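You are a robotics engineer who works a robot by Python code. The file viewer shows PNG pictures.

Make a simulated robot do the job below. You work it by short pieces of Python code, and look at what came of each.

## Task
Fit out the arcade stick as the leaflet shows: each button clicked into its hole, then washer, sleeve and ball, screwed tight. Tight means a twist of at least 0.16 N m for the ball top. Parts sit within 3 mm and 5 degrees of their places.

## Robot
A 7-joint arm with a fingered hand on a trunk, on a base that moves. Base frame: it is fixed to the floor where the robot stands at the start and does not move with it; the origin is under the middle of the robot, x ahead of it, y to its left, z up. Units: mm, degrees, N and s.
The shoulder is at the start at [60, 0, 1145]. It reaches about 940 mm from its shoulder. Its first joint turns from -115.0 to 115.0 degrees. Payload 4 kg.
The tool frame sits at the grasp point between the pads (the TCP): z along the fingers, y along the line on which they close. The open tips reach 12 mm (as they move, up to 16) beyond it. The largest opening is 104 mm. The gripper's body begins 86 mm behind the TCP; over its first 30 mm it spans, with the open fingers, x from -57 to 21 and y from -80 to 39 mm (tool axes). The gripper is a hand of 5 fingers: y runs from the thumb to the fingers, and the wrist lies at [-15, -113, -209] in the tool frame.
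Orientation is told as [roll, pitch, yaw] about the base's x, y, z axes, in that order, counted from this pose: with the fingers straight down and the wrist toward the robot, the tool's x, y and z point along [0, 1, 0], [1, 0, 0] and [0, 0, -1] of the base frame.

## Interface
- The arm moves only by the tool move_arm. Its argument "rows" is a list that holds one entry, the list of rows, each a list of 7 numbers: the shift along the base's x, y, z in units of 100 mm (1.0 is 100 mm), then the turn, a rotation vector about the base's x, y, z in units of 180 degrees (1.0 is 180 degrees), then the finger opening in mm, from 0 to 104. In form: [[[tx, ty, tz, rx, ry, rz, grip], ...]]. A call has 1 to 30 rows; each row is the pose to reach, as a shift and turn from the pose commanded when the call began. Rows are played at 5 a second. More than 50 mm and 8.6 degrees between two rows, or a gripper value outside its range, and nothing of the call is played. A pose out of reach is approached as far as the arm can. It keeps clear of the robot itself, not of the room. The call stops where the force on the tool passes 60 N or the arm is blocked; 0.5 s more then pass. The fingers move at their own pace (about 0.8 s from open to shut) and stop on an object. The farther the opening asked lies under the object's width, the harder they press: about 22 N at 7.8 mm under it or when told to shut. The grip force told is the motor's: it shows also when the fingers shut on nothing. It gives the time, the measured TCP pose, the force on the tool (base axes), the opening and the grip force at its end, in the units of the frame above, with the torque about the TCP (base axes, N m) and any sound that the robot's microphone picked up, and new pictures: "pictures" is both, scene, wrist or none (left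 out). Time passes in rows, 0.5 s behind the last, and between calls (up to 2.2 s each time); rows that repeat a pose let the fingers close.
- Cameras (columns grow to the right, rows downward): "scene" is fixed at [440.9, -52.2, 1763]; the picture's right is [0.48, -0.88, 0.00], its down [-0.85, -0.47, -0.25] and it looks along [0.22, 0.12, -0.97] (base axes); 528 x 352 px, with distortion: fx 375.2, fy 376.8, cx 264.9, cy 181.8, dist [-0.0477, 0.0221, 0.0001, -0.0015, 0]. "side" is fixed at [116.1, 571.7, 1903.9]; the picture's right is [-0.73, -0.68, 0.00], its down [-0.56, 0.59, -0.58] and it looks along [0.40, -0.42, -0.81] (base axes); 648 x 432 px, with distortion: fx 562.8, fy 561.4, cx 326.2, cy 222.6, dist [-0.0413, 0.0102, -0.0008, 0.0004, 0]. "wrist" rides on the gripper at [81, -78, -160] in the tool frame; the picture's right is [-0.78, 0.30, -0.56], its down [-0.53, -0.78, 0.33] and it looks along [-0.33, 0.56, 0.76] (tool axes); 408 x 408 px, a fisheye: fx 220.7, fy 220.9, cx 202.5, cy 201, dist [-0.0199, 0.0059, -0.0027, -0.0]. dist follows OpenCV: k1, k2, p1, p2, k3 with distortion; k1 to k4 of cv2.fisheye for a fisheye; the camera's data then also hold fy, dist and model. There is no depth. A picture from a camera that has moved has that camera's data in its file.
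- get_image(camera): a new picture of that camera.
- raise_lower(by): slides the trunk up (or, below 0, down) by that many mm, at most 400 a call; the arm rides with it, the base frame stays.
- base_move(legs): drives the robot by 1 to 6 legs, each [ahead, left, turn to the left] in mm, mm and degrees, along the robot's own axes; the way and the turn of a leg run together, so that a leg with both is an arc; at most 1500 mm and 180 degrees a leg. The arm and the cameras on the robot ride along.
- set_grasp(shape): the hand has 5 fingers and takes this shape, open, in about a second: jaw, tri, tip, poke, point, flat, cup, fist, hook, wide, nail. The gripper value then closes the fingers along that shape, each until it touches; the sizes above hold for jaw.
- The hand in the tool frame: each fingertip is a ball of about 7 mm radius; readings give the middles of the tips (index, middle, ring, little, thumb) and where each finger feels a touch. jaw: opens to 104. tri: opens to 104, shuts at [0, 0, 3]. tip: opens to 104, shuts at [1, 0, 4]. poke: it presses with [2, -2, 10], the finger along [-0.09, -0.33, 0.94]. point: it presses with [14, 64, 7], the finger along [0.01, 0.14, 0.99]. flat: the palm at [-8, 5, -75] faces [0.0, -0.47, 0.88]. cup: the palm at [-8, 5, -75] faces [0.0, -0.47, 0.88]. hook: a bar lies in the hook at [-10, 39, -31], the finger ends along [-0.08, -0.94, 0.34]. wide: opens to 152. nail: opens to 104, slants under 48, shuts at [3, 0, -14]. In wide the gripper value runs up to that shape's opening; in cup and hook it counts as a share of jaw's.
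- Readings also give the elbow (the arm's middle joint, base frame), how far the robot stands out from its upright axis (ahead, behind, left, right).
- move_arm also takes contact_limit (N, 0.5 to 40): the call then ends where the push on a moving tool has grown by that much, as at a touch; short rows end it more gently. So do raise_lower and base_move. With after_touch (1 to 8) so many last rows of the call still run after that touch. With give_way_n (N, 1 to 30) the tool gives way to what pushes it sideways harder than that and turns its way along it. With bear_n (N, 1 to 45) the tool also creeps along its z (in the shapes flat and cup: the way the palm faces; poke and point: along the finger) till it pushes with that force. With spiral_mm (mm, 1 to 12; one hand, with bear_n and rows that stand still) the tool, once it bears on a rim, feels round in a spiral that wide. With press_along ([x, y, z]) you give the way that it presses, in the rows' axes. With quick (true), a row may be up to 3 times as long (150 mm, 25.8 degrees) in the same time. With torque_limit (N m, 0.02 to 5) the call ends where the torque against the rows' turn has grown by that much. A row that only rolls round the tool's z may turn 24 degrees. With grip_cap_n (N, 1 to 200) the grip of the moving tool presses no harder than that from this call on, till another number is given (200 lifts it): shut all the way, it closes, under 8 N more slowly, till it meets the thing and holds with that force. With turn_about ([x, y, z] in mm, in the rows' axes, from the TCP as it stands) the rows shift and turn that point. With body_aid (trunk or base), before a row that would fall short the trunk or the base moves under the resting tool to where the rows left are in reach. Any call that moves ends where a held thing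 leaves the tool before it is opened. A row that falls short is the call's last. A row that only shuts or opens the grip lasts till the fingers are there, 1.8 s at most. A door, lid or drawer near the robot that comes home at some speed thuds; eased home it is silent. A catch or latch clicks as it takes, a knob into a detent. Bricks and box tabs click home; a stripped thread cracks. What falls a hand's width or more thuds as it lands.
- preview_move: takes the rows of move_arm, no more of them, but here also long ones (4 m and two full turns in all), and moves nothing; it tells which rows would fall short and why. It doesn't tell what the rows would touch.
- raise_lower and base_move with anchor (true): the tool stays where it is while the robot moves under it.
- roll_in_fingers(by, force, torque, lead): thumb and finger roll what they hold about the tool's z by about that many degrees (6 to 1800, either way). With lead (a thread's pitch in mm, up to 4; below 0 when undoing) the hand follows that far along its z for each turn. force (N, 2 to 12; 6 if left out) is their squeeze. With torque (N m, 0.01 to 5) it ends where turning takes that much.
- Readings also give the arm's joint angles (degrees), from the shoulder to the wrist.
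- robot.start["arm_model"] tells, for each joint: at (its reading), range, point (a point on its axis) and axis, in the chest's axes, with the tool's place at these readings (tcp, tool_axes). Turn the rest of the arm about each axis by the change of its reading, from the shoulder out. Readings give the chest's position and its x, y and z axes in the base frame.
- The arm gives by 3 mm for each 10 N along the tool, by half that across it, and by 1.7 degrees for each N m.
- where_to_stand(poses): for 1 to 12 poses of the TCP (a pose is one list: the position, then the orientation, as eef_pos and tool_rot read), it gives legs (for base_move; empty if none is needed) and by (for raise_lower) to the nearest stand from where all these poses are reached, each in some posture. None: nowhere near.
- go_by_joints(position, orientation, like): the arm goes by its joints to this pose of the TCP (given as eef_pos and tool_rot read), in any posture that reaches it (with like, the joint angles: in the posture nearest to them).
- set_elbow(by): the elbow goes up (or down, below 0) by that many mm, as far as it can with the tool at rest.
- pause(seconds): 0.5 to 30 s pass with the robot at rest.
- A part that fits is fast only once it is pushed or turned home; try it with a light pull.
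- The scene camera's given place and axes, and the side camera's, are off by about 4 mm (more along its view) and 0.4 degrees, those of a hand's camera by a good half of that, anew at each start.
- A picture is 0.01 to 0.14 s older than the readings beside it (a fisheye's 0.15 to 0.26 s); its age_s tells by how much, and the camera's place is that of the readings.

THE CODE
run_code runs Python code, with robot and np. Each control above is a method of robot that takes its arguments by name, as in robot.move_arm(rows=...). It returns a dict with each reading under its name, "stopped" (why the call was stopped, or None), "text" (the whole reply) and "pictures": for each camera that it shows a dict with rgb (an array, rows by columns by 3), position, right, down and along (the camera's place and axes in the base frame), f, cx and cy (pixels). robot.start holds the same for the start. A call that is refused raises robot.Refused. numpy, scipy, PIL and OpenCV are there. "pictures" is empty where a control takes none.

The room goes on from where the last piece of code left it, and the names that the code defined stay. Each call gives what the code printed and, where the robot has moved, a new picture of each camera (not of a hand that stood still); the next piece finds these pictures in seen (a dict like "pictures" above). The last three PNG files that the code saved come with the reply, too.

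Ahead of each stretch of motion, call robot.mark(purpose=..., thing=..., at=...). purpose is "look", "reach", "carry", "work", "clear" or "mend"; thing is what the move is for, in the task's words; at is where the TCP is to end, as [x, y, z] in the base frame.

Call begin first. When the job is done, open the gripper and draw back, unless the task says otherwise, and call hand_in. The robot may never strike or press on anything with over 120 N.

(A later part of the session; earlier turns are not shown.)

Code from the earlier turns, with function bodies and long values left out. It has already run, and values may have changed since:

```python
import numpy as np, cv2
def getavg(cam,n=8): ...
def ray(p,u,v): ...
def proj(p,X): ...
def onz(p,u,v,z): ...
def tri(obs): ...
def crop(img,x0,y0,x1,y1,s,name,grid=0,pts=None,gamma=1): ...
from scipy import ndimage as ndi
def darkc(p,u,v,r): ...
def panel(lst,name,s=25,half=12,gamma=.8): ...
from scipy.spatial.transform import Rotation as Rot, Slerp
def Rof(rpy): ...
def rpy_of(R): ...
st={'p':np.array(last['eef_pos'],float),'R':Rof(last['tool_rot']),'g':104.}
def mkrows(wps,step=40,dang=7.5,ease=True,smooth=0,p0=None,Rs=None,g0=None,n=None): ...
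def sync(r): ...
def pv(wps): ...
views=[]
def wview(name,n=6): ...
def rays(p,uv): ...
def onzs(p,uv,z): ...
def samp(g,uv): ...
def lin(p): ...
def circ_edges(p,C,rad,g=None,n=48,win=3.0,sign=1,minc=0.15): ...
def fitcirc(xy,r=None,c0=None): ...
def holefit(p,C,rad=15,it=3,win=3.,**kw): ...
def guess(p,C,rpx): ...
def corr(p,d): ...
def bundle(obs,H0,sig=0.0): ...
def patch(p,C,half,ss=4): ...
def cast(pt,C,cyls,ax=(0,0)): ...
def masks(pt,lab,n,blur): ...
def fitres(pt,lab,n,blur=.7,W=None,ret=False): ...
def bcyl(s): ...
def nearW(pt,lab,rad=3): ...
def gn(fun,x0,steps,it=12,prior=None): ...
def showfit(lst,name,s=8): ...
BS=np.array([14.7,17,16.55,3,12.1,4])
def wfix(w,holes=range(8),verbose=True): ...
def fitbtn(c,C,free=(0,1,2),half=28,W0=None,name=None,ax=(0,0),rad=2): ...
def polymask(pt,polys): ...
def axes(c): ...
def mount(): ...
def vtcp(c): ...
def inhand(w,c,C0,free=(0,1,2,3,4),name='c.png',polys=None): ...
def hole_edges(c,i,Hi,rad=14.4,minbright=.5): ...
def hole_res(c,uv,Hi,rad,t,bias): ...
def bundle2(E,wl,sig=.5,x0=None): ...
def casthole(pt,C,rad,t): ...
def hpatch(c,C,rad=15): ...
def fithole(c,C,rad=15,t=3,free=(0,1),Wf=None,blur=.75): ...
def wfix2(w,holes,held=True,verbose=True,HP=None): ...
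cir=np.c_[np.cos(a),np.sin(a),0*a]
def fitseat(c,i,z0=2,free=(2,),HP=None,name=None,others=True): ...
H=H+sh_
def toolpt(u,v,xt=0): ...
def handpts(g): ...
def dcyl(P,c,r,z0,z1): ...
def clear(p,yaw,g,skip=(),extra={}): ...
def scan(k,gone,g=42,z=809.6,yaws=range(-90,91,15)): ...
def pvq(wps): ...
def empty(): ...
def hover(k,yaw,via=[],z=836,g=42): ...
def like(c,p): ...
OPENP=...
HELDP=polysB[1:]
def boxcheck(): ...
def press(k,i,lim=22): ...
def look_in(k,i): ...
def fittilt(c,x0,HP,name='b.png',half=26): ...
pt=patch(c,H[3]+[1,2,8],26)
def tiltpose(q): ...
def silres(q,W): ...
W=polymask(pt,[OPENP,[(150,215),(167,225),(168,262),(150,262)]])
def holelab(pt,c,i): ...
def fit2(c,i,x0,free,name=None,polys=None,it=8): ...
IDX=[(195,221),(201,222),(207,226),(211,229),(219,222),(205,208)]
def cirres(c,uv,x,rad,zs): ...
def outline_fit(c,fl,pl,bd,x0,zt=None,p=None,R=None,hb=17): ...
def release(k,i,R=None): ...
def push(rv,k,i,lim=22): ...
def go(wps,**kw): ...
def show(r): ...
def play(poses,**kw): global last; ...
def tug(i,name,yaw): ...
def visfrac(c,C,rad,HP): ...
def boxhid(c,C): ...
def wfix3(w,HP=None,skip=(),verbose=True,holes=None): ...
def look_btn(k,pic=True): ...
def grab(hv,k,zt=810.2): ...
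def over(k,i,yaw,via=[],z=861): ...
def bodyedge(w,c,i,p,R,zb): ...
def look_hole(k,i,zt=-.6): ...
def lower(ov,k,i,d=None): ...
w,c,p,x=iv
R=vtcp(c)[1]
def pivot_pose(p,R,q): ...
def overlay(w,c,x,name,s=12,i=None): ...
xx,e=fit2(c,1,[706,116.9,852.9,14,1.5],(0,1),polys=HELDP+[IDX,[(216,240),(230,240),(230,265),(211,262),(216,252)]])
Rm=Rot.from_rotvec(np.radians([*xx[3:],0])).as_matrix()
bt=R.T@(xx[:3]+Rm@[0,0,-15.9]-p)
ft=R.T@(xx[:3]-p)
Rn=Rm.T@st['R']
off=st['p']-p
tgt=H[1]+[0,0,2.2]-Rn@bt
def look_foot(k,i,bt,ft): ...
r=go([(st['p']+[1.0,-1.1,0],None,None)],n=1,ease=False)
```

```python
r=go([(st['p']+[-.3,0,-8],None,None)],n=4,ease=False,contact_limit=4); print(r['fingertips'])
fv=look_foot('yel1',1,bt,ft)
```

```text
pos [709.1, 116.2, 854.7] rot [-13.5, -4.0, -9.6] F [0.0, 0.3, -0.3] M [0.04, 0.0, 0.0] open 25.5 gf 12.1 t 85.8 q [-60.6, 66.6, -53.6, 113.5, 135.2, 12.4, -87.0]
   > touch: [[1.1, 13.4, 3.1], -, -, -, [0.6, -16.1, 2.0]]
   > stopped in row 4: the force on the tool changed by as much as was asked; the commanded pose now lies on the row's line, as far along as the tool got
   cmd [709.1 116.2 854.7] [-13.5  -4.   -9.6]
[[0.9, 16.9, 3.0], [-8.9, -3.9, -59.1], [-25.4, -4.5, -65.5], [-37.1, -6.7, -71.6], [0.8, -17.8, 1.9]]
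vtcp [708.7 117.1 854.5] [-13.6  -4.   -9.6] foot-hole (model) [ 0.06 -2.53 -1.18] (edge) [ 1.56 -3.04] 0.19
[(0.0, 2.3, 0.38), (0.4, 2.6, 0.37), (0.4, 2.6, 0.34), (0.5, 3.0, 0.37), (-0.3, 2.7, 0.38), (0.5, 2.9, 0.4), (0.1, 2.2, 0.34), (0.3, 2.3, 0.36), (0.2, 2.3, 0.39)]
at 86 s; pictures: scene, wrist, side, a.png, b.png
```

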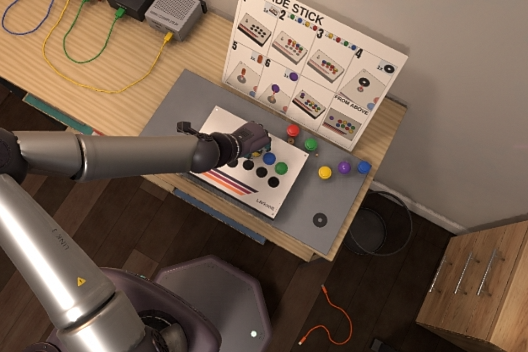

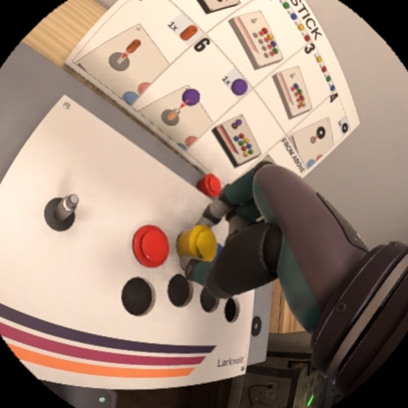

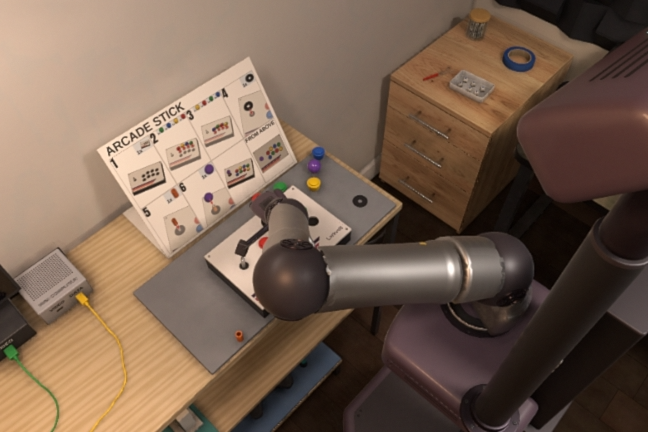

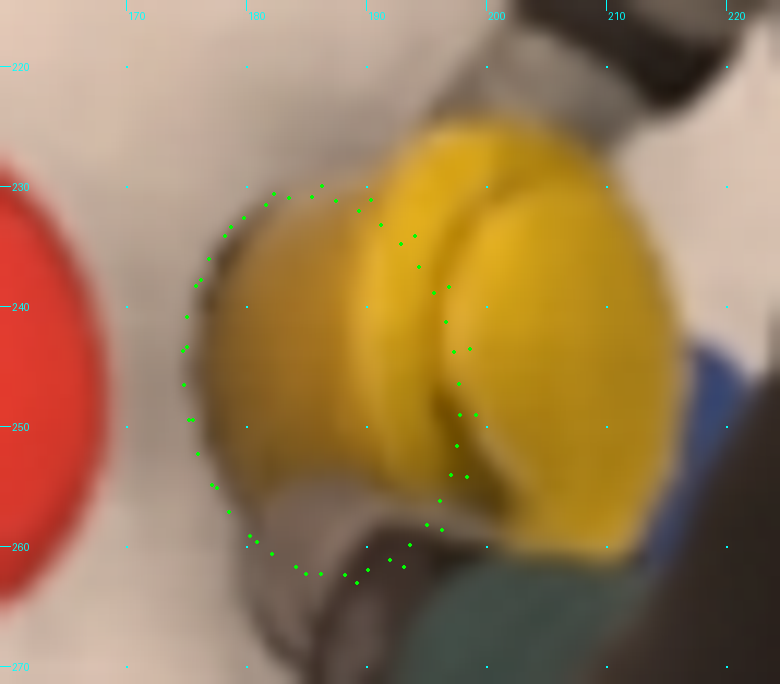

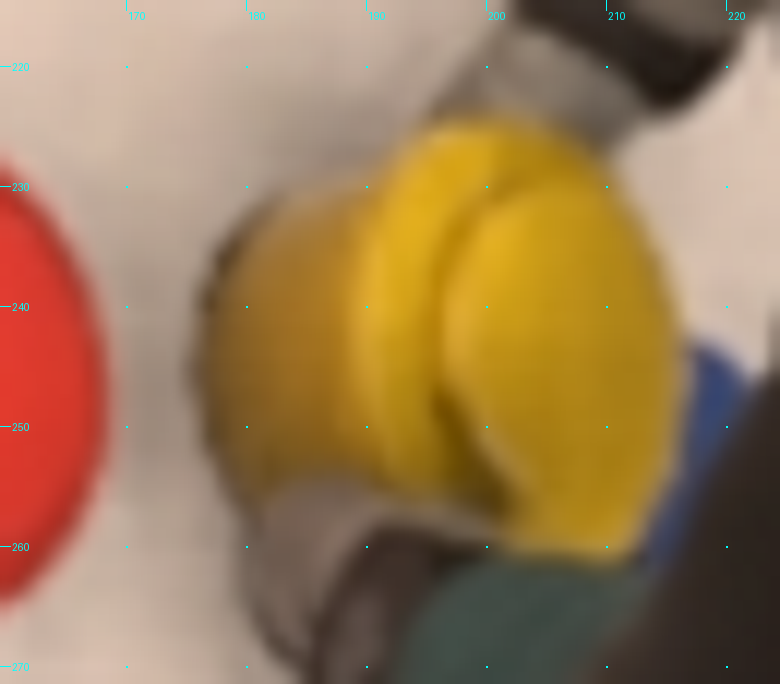

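```python
def gapw(w,c,i,ch=0,degs=np.arange(35,156,15),yaw=-10):
    """width (mm) of the dark gap at the rim, by its summed darkness; degs from tool +y toward tool +x"""
    g=ndi.spline_filter((w['rgbf'][...,ch]/255.)**2.2,3); R=Rof([0,0,yaw]); out=[]
    for d in degs:
        ws=[]
        for dd_ in (-5,0,5):
            a=np.radians(d+dd_); e=np.cos(a)*R[:,1]+np.sin(a)*R[:,0]; t=np.cross([0,0,1],e)
            u0=proj(c,H[i]+15.05*e); tt=proj(c,H[i]+15.05*e+.1*t)-u0; n=np.array([tt[1],-tt[0]]); n/=np.linalg.norm(n); s=(proj(c,H[i]+14.05*e)-u0)@n; n*=np.sign(s); s=abs(s)
            ts=np.arange(-3.5,5.01,.1); v=samp(g,u0+ts[:,None]*n); Pn=v[:8].mean(); Bd=v[-10:].mean(); dk=.02
            I=np.trapezoid(v,ts); ws.append((Pn*3.5+Bd*5-I)/(Bd-dk)/s)
        out.append(np.mean(ws))
    return np.round(out,2)
for v in views[-4:]:
    cc=wfix3(v,skip=(1,'yel1'),verbose=False); print(v['name'],vtcp(cc)[0].round(1),gapw(v,cc,1),gapw(v,cc,1,ch=1))
cc=wfix3(views[-1],skip=(1,'yel1'),verbose=False)
crop(views[-1]['rgb'],168,224,198,264,22,'a.png',10,gamma=1.0,pts=proj(cc,[H[1]+15.05*(np.cos(a)*Rof([0,0,-10])[:,1]+np.sin(a)*Rof([0,0,-10])[:,0]) for a in np.radians(np.arange(35,156,15))]))
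```

```text
yel1f [707.2 120.3 859.2] [0.03 0.59 1.62 2.31 2.31 2.03 1.7  1.84 2.94] [-0.47  0.14  1.62  2.57  2.38  1.9   1.35  1.68  4.79]
yel1f [707.  119.1 856.3] [-0.33 -0.17  0.54  1.11  1.13  1.1   1.13  1.65  2.06] [-1.18 -0.89  0.21  1.18  1.42  1.47  1.92  3.45  3.47]
yel1f [708.3 118.1 856.3] [-0.38  0.13  0.85  1.69  1.53  1.09  0.72  1.19  2.75] [-1.12 -0.41  0.63  1.8   1.48  0.68  0.08  1.3   4.1 ]
yel1f [708.7 117.1 854.5] [-0.1   0.65  1.4   2.33  1.9   1.39  1.19  1.65  1.74] [-0.71  0.33  1.33  2.63  1.78  1.12  0.72  1.83  2.5 ]
at 86 s; pictures: a.png
```

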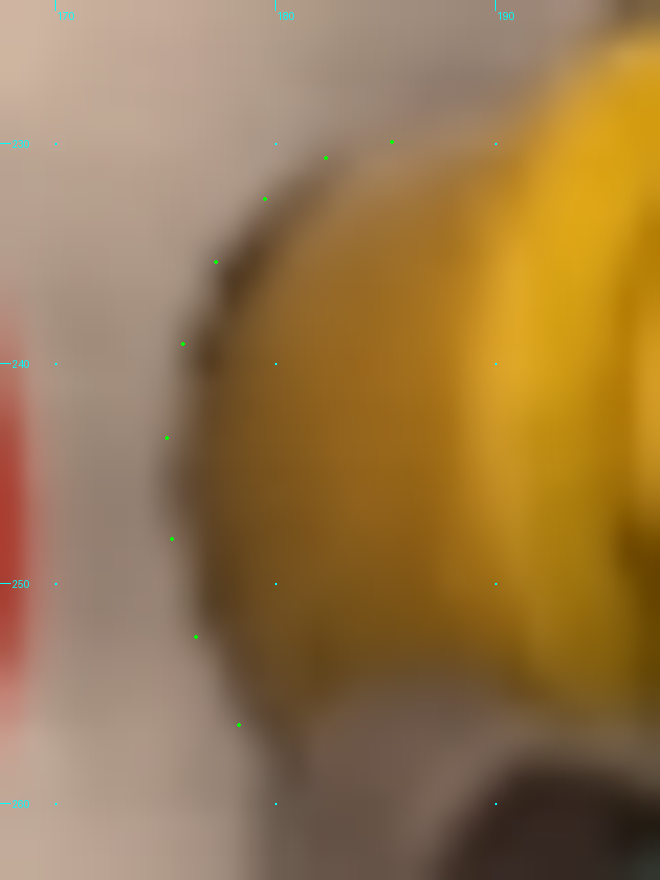

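```python
t=st['p']+[1.2,.4,0]
r=go([(t,None,None),(t+[0,0,-6],None,None)],step=1.5,smooth=0,ease=False,contact_limit=4); print(r['fingertips'])
fv=look_foot('yel1',1,bt,ft); print(gapw(fv[0],fv[1],1))
```

```text
pos [710.6, 115.9, 854.2] rot [-13.5, -4.0, -9.6] F [0.3, 0.0, 1.1] M [0.04, -0.01, 0.0] open 25.8 gf 12.3 t 87.1 q [-60.4, 66.6, -53.5, 113.3, 134.9, 12.3, -86.8]
   > touch: [[0.8, 12.7, 2.8], -, -, -, [-0.5, -15.4, 1.6]]
   > stopped in row 4: the force on the tool changed by as much as was asked; the commanded pose now lies on the row's line, as far along as the tool got
   cmd [710.6 115.9 854.2] [-13.5  -4.   -9.6]
[[0.9, 16.9, 3.0], [-8.9, -3.9, -59.1], [-25.4, -4.5, -65.5], [-37.1, -6.7, -71.6], [-0.9, -17.6, 2.6]]
vtcp [709.9 117.1 854.2] [-13.5  -3.9  -9.7] foot-hole (model) [ 1.32 -2.43 -1.5 ] (edge) [ 1.33 -3.1 ] 0.2
[(0.2, 2.3, 0.24), (0.3, 2.3, 0.3), (0.3, 2.1, 0.3), (0.1, 2.8, 0.35), (-0.3, 1.8, 0.35), (-0.3, 2.6, 0.39), (-0.2, 2.6, 0.4), (-0.2, 2.4, 0.43), (-0.1, 2.0, 0.46)]
[-0.06  0.16  0.74  2.1   2.15  2.04  1.75  2.71  3.71]
at 87 s; pictures: scene, wrist, side, a.png, b.png
```

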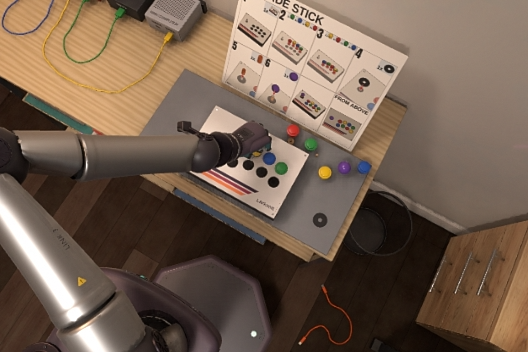

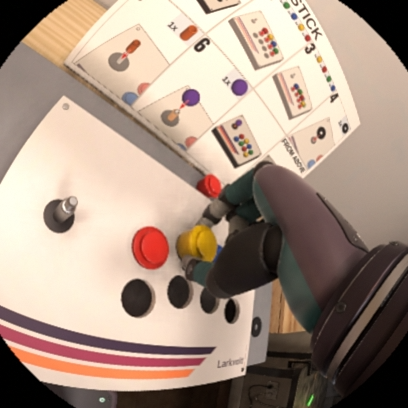

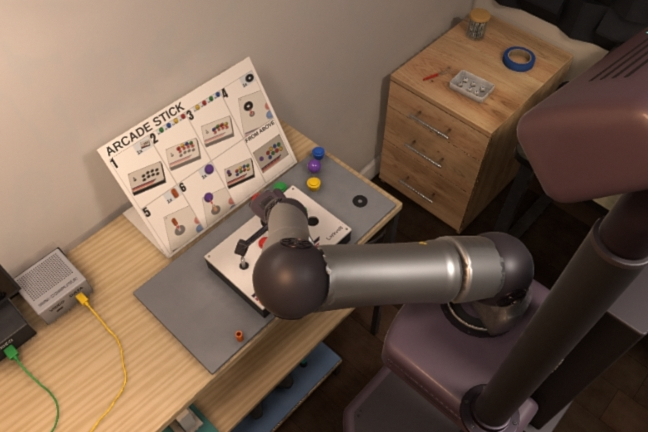

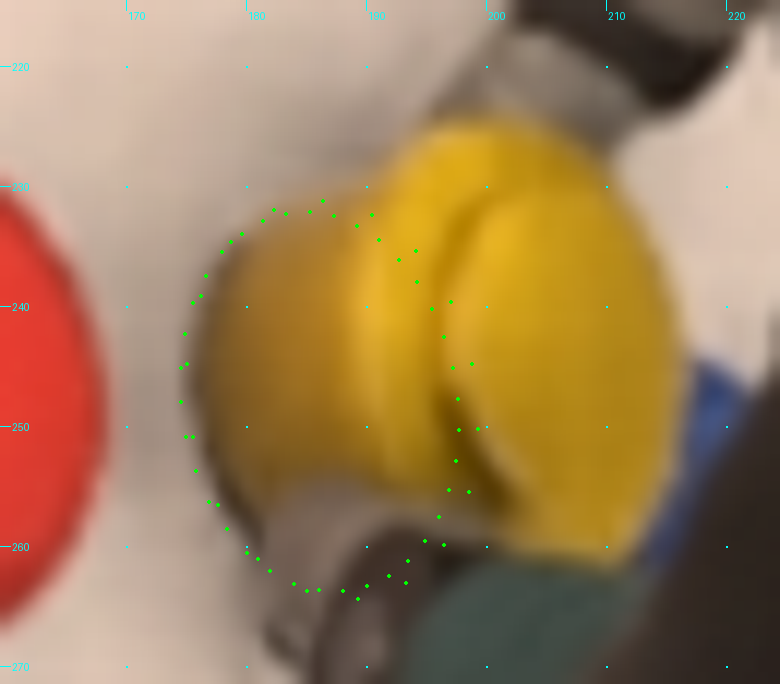

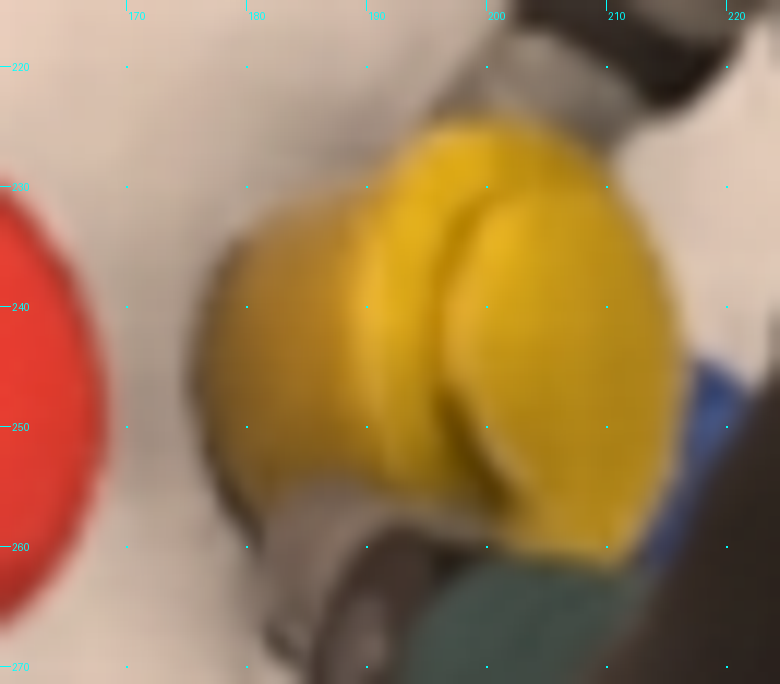

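```python
R=st['R']; Rn=Rot.from_rotvec(np.radians(2.5)*np.array([.174,.985,0])).as_matrix()@R; print(rpy_of(Rn))
t=st['p']+R@bt-Rn@bt+[-.5,1.7,0.2]
r=go([(t,Rn,None)],n=2,ease=False); print(r['fingertips'])
fv=look_foot('yel1',1,bt,ft); print(gapw(fv[0],fv[1],1))
```

```text
[-13.48175931  -1.49944019  -9.60087527]
pos [710.5, 118.1, 855.8] rot [-13.4, -1.8, -9.6] F [0.0, -1.1, 0.1] M [0.0, 0.03, 0.01] open 25.8 gf 11.9 t 87.9 q [-56.6, 62.6, -49.4, 112.0, 130.3, 8.9, -86.9]
   > touch: [[1.1, 13.6, 2.6], -, -, -, [0.2, -15.8, 1.7]]
   cmd [710.7 117.5 854.3] [-13.5  -1.5  -9.6]
[[0.9, 16.9, 3.0], [-8.9, -3.9, -59.1], [-25.4, -4.5, -65.5], [-37.1, -6.7, -71.6], [-0.9, -17.6, 2.6]]
vtcp [709.5 119.  853.9] [-13.4  -1.7  -9.7] foot-hole (model) [ 0.34 -0.4  -1.72] (edge) [ 2.15 -2.49] 0.14
[(-0.9, 1.4, 0.35), (0.0, 4.5, 0.41), (-0.1, 2.2, 0.4), (0.2, 2.2, 0.4), (-0.6, 2.0, 0.41), (-0.8, 1.8, 0.42), (-0.5, 1.4, 0.43), (-0.8, 1.4, 0.48), (-0.9, 1.3, 0.54)]
[0.39 0.34 0.76 1.31 1.87 1.76 1.18 1.2  2.7 ]
at 88 s; pictures: scene, wrist, side, a.png, b.png
```

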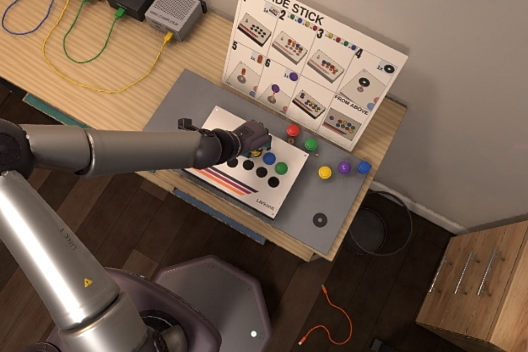

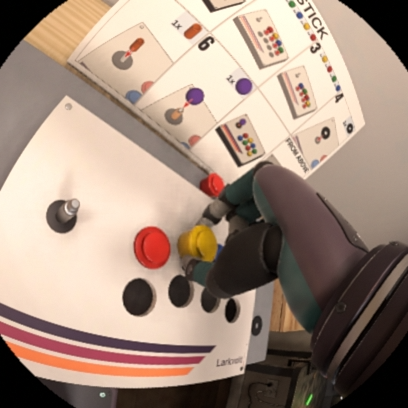

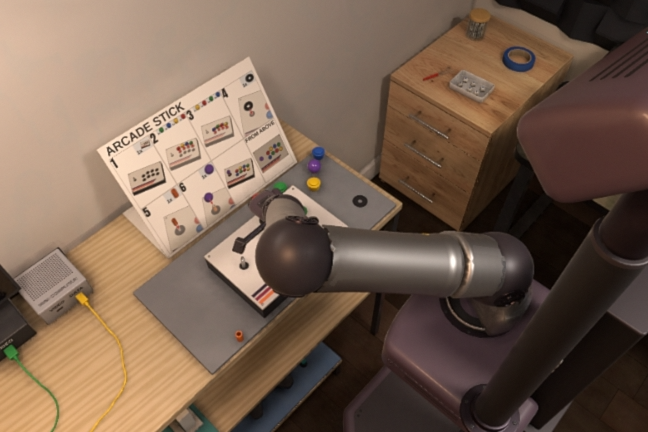

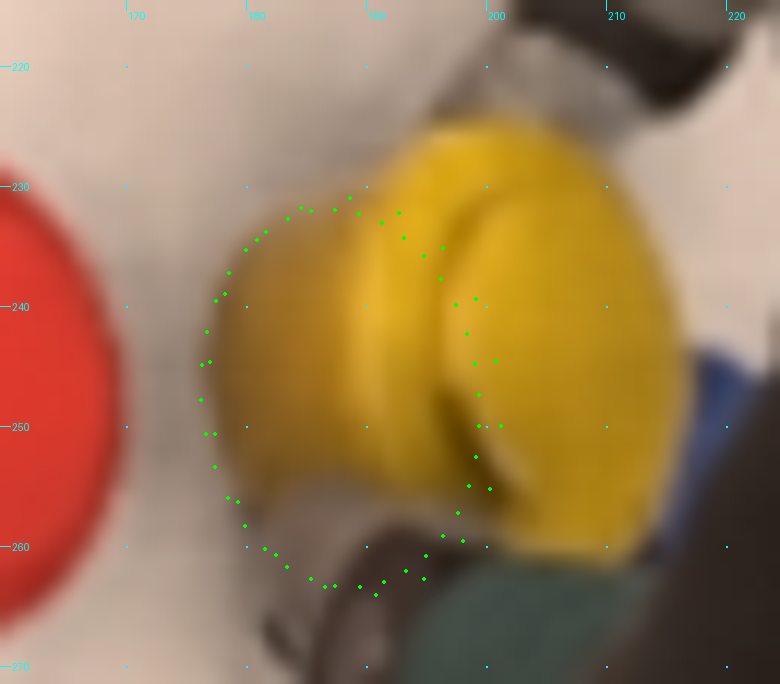

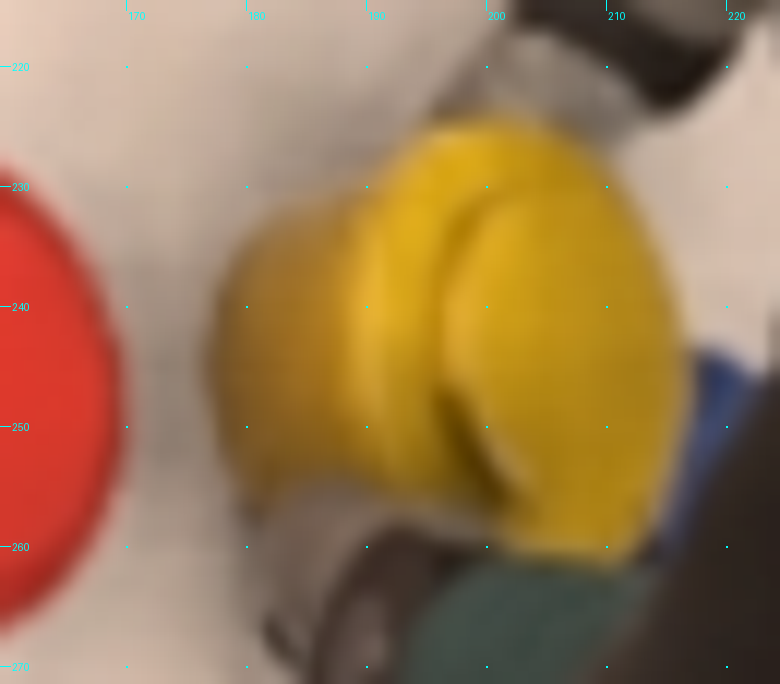

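```python
r=go([(st['p']+[-.3,-.2,-7],None,None)],n=4,ease=False,contact_limit=5); print(r['fingertips'])
fv=look_foot('yel1',1,bt,ft); print(gapw(fv[0],fv[1],1))
```

```text
pos [711.2, 118.7, 854.3] rot [-13.4, -1.7, -9.6] F [-0.8, -0.3, 1.0] M [-0.03, 0.03, -0.01] open 25.5 gf 11.9 t 89.1 q [-56.3, 62.6, -49.3, 111.8, 129.9, 8.9, -86.6]
   > touch: [[-0.1, 13.7, 3.1], -, -, -, [0.2, -16.5, 3.2]]
   > stopped in row 4: the force on the tool changed by as much as was asked; the commanded pose now lies on the row's line, as far along as the tool got
   cmd [711.2 118.7 854.3] [-13.4  -1.7  -9.6]
[[-0.3, 17.4, 3.6], [-8.9, -3.9, -59.1], [-25.4, -4.5, -65.5], [-37.1, -6.7, -71.6], [-0.9, -17.6, 2.6]]
vtcp [710.6 119.1 853.5] [-13.3  -1.6  -9.6] foot-hole (model) [ 1.38 -0.32 -2.12] (edge) [ 1.73 -3.71] 0.18
[(0.3, 2.4, 0.25), (0.3, 2.6, 0.33), (-0.1, 2.7, 0.35), (0.2, 2.4, 0.34), (0.4, 2.5, 0.37), (0.2, 2.8, 0.4), (0.2, 2.8, 0.43), (-0.3, 2.4, 0.45), (-0.5, 1.9, 0.49)]
[-0.    0.36  0.99  1.23  1.38  1.36  1.37  2.02  3.57]
at 89 s; pictures: scene, wrist, side, a.png, b.png
```

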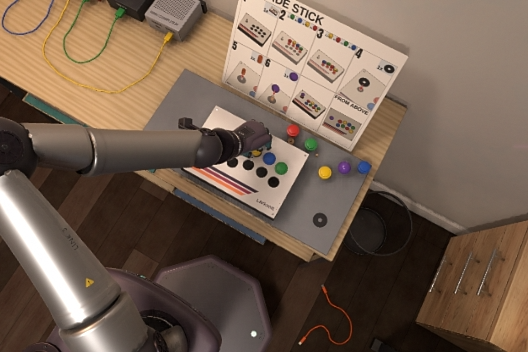

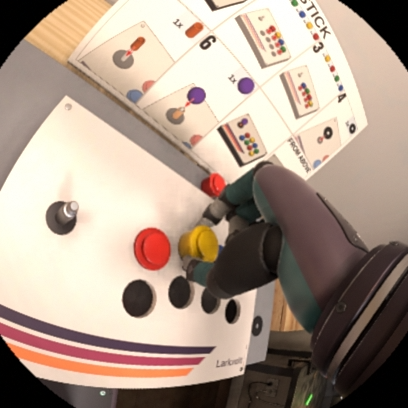

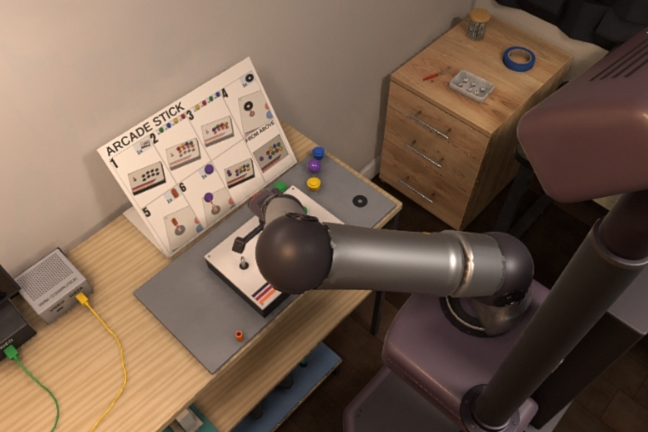

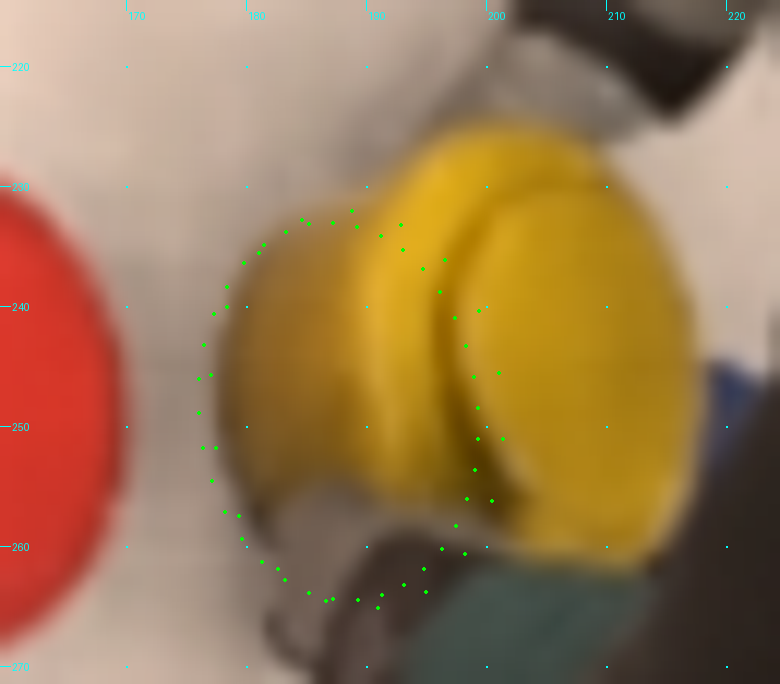

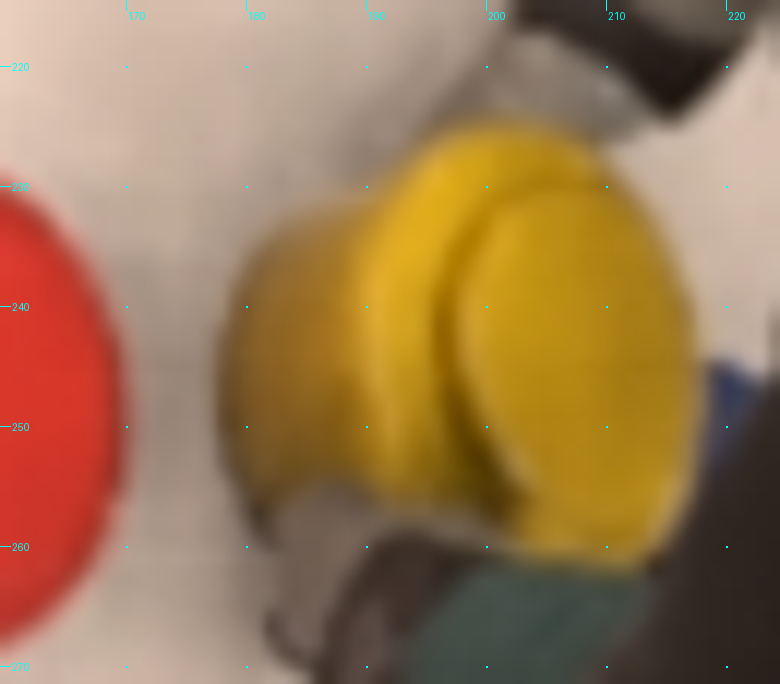

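```python
R=st['R']; Rn=Rot.from_rotvec(np.radians(3)*np.array([.985,-.174,0])).as_matrix()@R; print(rpy_of(Rn))
t=st['p']+R@bt-Rn@bt+[-1.0,.7,-.5]
r=go([(t,Rn,None)],n=2,ease=False); print(r['fingertips'])
fv=look_foot('yel1',1,bt,ft); print(gapw(fv[0],fv[1],1))
```

```text
[-10.39797539  -1.71954674  -9.68959113]
pos [709.3, 119.2, 853.1] rot [-10.7, -1.5, -9.7] F [0.6, -0.2, 2.5] M [0.01, 0.03, -0.02] open 25.5 gf 12.0 t 90.0 q [-56.2, 62.9, -50.3, 112.9, 131.1, 12.7, -86.4]
   > touch: [[0.0, 12.6, 3.8], -, -, -, [0.0, -17.6, 3.9]]
   cmd [710.1 118.6 853.9] [-10.4  -1.7  -9.7]
[[-0.3, 17.4, 3.6], [-8.9, -3.9, -59.1], [-25.4, -4.5, -65.5], [-37.1, -6.7, -71.6], [-0.9, -17.6, 2.6]]
vtcp [708.9 119.2 853.5] [-10.6  -1.5  -9.7] foot-hole (model) [-0.23  0.5  -2.14] (edge) [ 2.05 -3.62] 0.15
[(0.3, 2.7, 0.34), (0.2, 5.3, 0.4), (0.2, 2.9, 0.4), (0.2, 2.8, 0.41), (-0.1, 2.4, 0.41), (0.2, 2.6, 0.44), (0.1, 2.6, 0.46), (-0.3, 2.2, 0.5), (-0.2, 4.5, 0.55)]
[0.4  0.12 0.67 1.04 1.14 1.4  1.1  0.74 1.88]
at 90 s; pictures: scene, wrist, side, a.png, b.png
```

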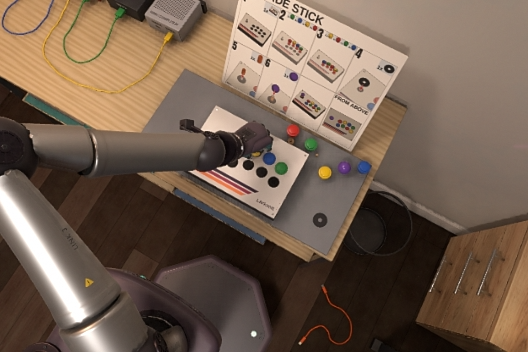

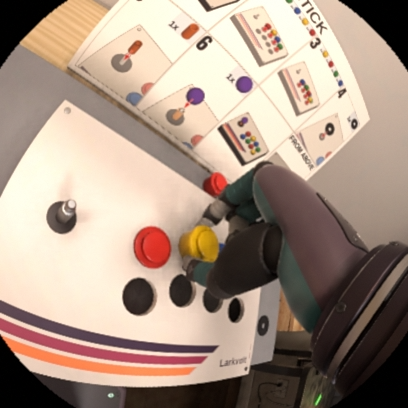

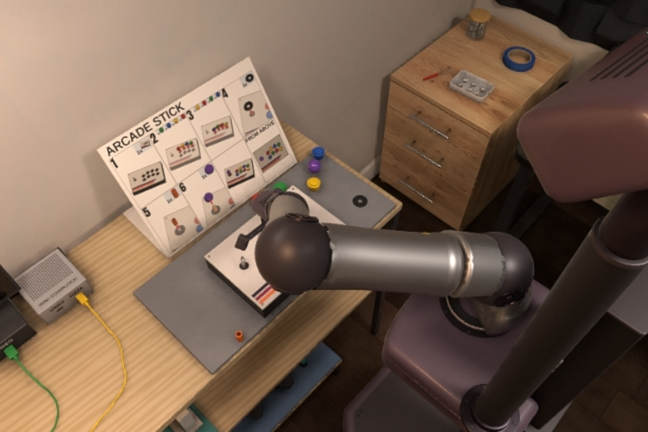

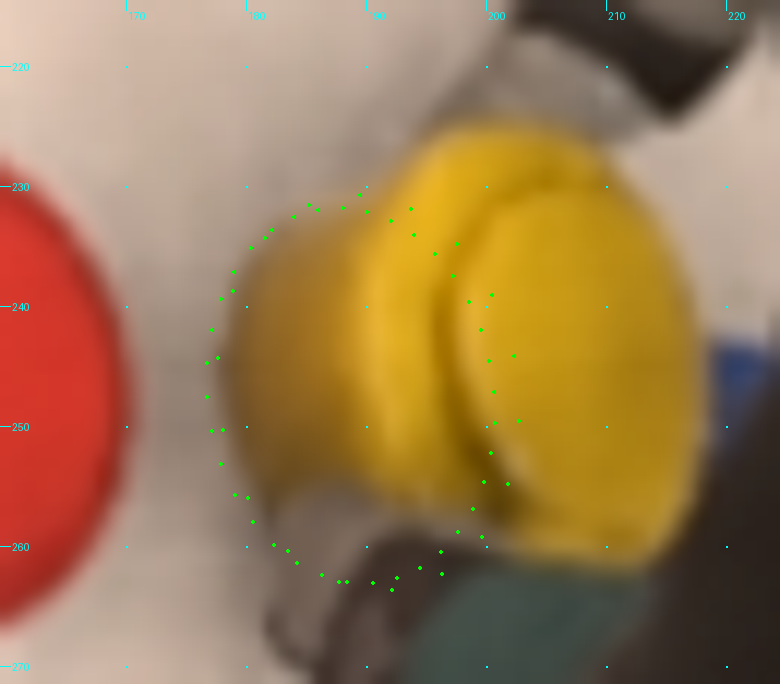

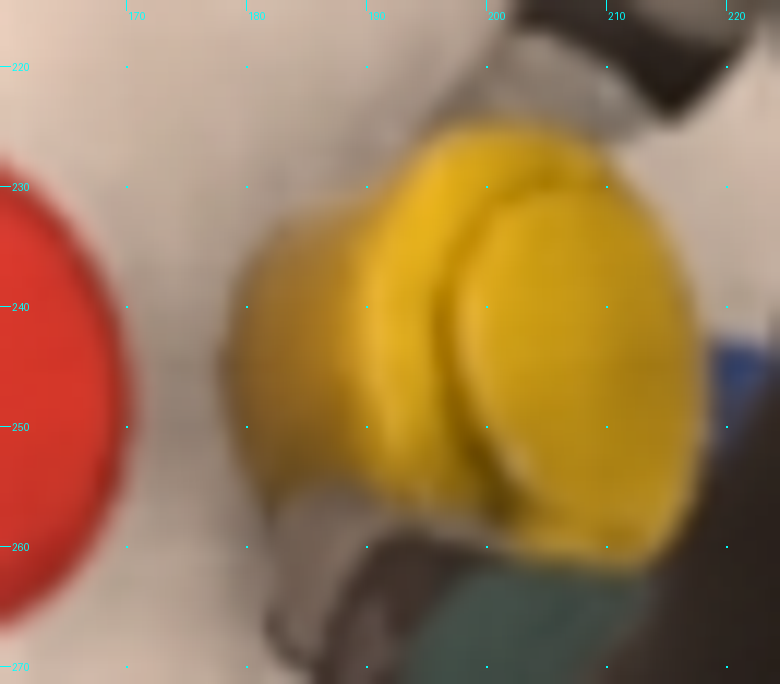

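```python
def release(k,i,R=None):
    p=st['p'].copy()
    go([([p[0],p[1],868.5],R,38)],pre=[38],n=2 if R is None else 3,ease=False,smooth=0)
    w=wview(k+'r'); c=wfix3(w,OPENP,skip=(i,k),verbose=False)
    s=fitseat(c,i,HP=OPENP); print('seat',s,fitseat(c,i,free=(0,1,2),HP=OPENP),'vtcp',vtcp(c)[0].round(1))
    crop(w['rgb'],150,205,240,285,7,'a.png',10,gamma=.9,pts=proj(c,H[i]+16.55*cir[::2]))
    return w,c,vtcp(c)[0],s
rv=release('yel1',1,[0,0,-10])
```

```text
pos [709.7, 118.0, 868.9] rot [-0.4, 0.1, -9.8] F [0.0, 0.5, 0.4] M [-0.01, -0.01, -0.01] open 40.0 gf 0.0 t 91.9 q [-50.6, 58.2, -50.1, 115.4, 129.4, 23.0, -86.2]
   cmd [710.1 118.6 868.5] [  0.   0. -10.]
seat (array([0.  , 0.  , 0.81]), 0.035) (array([-1.23, -0.07,  1.56]), 0.032) vtcp [709.1 119.3 867.8]
at 92 s; pictures: scene, wrist, side, a.png
```

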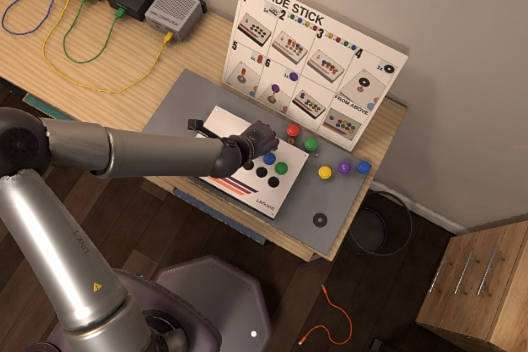

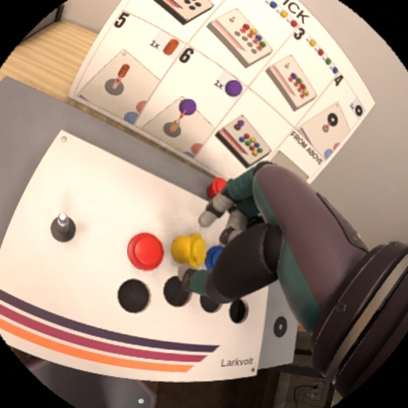

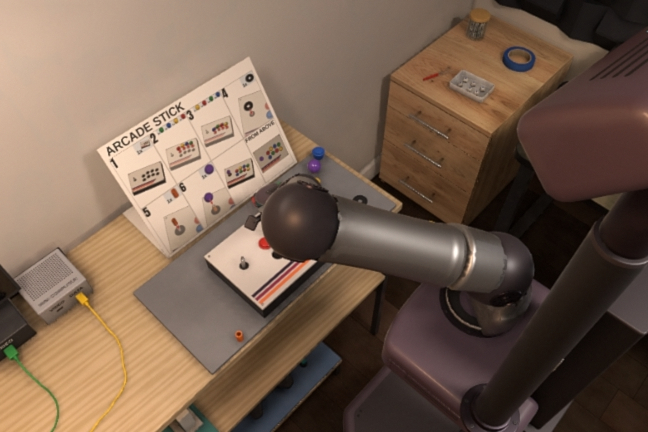

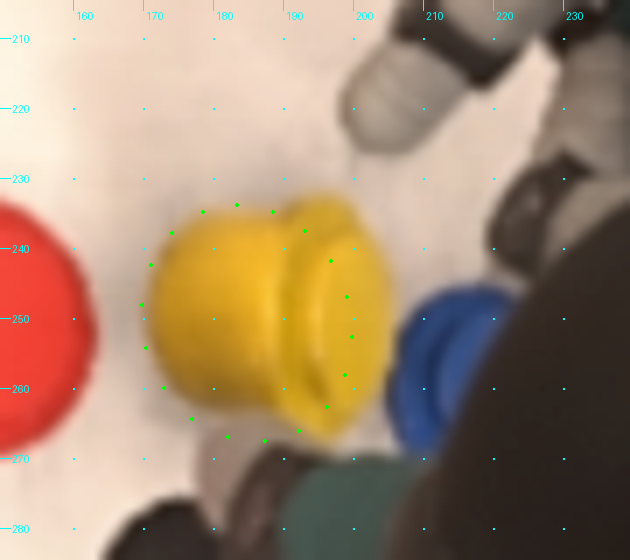

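```python
w,c,p,s=rv; R=vtcp(c)[1]
crop(w['rgb'],163,225,215,273,18,'a.png',5,gamma=1.0,pts=proj(c,H[1]+15.05*cir))
def f(y):
    x=np.r_[y[:3],y[3:5]]; S=BS.copy(); S[1]=y[5]; S[0]=y[6]
    return fitres(pt,cast(pt,x[:3],bcyl(S),x[3:]),7,W=W)
x0=np.array([*(H[1]+[0,-2.7,7.9]),28,3,15,14.6]); pt=patch(c,H[1]+[0,0,3],26)
W=nearW(pt,cast(pt,x0[:3],bcyl(BS),x0[3:5]),2)*polymask(pt,[OPENP,[(204,250),(212,243),(230,243),(230,275),(204,275)]])
y,e=gn(f,x0,[.3,.3,.3,1,1,.3,.2],12); print((y[:3]-H[1]).round(1),y[3:].round(1),e)
Rm=Rot.from_rotvec(np.radians([*y[3:5],0])).as_matrix()
crop(w['rgb'],163,225,215,273,18,'b.png',5,pts=np.vstack([proj(c,y[:3]+(r_*cir+[0,0,z_])@Rm.T) for r_,z_ in ((16.55,0),(16.55,3),(12.1,7),(y[6],-y[5]))]))
print('foot ring z',((y[:3]+(y[6]*cir+[0,0,-y[5]])@Rm.T)-H[1])[::9].round(1))
```

```text
[ 1.4 -4.9  6.3] [28.6 -1.  16.6 13.9] 0.021800957283278355
foot ring z [[ 15.6   3.   -8.1]
 [  1.6  15.3  -1.6]
 [-12.3   3.1  -8.5]
 [  1.7  -9.2 -15. ]]
at 92 s; pictures: a.png, b.png
```

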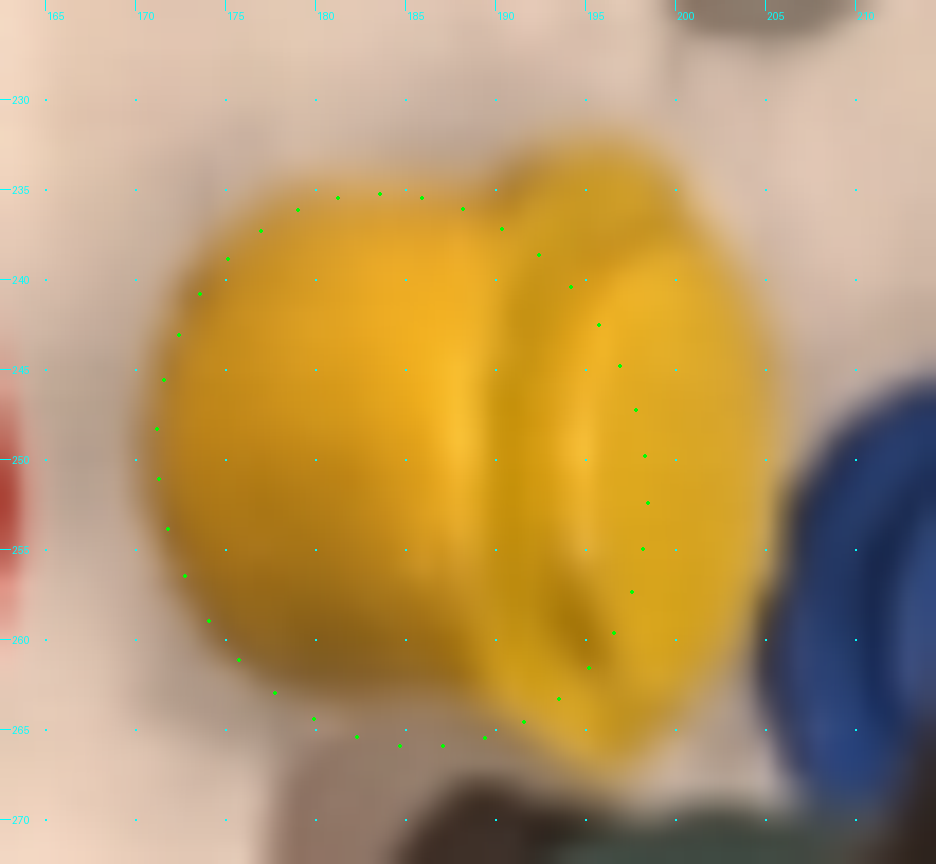

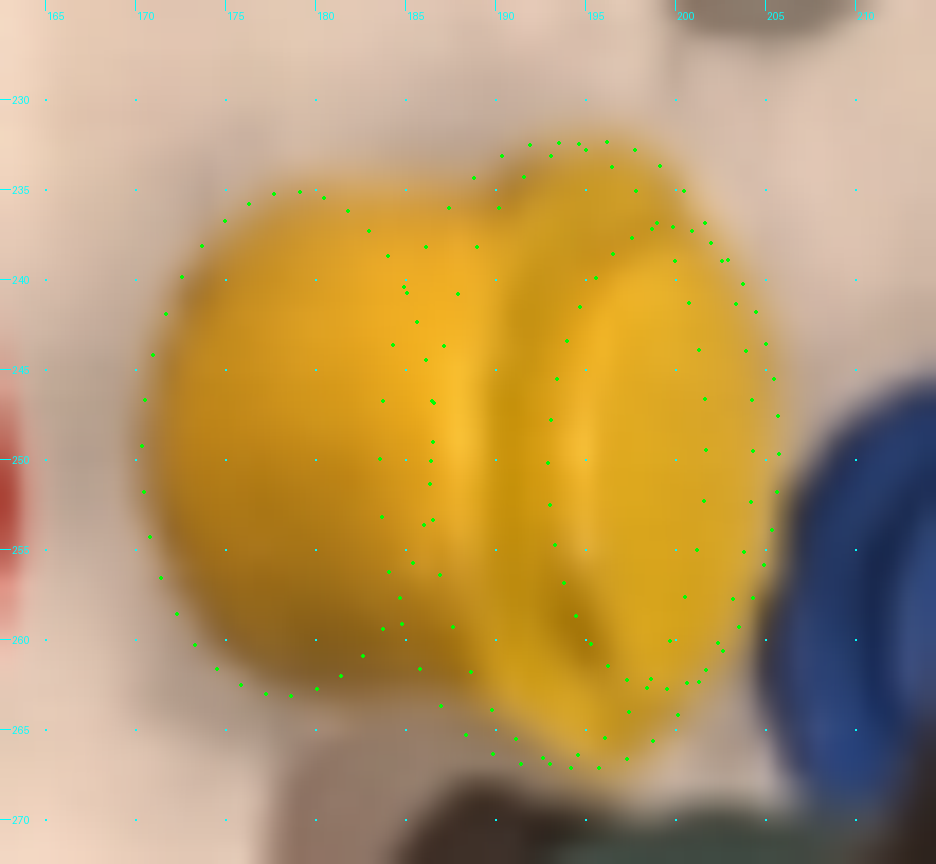

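```python
for v in views[-9:]:
    cc=wfix3(v,OPENP if v['name'].endswith('r') else None,skip=(1,'yel1')); print(v['name'],vtcp(cc)[0].round(1),v['tcp'])
v=views[-2]; cc=wfix3(v,skip=(1,'yel1'),verbose=False)
crop(v['rgb'],115,215,255,330,9,'a.png',10,pts=np.vstack([proj(cc,H[j]+15.05*cir) for j in (1,4,5,6,7)]+[proj(cc,H[0]+16.55*cir)]))
```

```text
fix [(4, [1.0, -0.4]), (5, [1.3, -1.0]), (6, [1.2, -1.5]), (7, [1.2, -1.8]), ('s0', [1.0, 0.3])] [-0.62  1.15  0.38 -0.03 -0.05  0.04]
yel1f [707.2 120.3 859.2] [707.9 118.2 860.5]
fix [(4, [-0.0, -0.6]), (5, [0.1, -0.7]), (6, [0.1, -0.8]), (7, [0.0, -0.7]), ('s0', [-0.4, 0.3])] [-0.36 -0.17 -0.07 -0.01 -0.01  0.03]
yel1f [707.  119.1 856.3] [707.7 118.  856.7]
fix [(4, [1.2, -0.5]), (5, [1.3, -1.2]), (6, [1.3, -2.0]), (7, [0.9, -2.3]), ('s0', [1.3, 0.0])] [-0.78  1.45  0.57  0.01 -0.09  0.01]
yel1f [708.3 118.1 856.3] [709.  117.6 856.2]
fix [(4, [2.2, -1.9]), (5, [2.4, -2.6]), (6, [2.3, -3.3]), ('s0', [2.2, -1.2])] [-1.94  1.8  -0.29 -0.02 -0.06  0.01]
yel1f [708.7 117.1 854.5] [709.1 116.2 854.7]
fix [(4, [1.8, -1.4]), (5, [1.9, -1.6]), (6, [1.9, -1.8]), (7, [1.7, -1.8]), ('s0', [1.6, -0.6])] [-1.25  1.09 -1.05 -0.03 -0.03  0.  ]
yel1f [709.9 117.1 854.2] [710.6 115.9 854.2]
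fix [(4, [1.6, -1.3]), (5, [1.6, -1.6]), (6, [1.6, -2.0]), (7, [1.3, -2.1]), ('s0', [1.5, -0.5])] [-1.28  1.14 -0.55 -0.   -0.05 -0.01]
yel1f [709.5 119.  853.9] [710.5 118.1 855.8]
fix [(4, [1.6, 0.6]), (5, [1.7, 0.3]), (6, [1.7, -0.0]), (7, [1.4, 0.1]), ('s0', [1.5, 1.2])] [ 0.02  1.87  0.12 -0.   -0.02 -0.02]
yel1f [710.6 119.1 853.5] [711.2 118.7 854.3]
fix [(4, [-0.4, -0.2]), (5, [-0.3, -0.5]), (6, [-0.3, -0.6]), (7, [-0.4, -0.4]), ('s0', [-0.5, 0.4])] [-0.14 -0.32  0.31  0.    0.    0.03]
yel1f [708.9 119.2 853.5] [709.3 119.2 853.1]
fix [(4, [0.5, -1.3]), (5, [0.8, -2.0]), (7, [0.3, -3.0]), ('s0', [1.0, -1.1])] [-1.53  0.72  0.9   0.01 -0.08  0.01]
yel1r [709.1 119.3 867.8] [709.7 118.  868.9]
at 92 s; pictures: a.png
```

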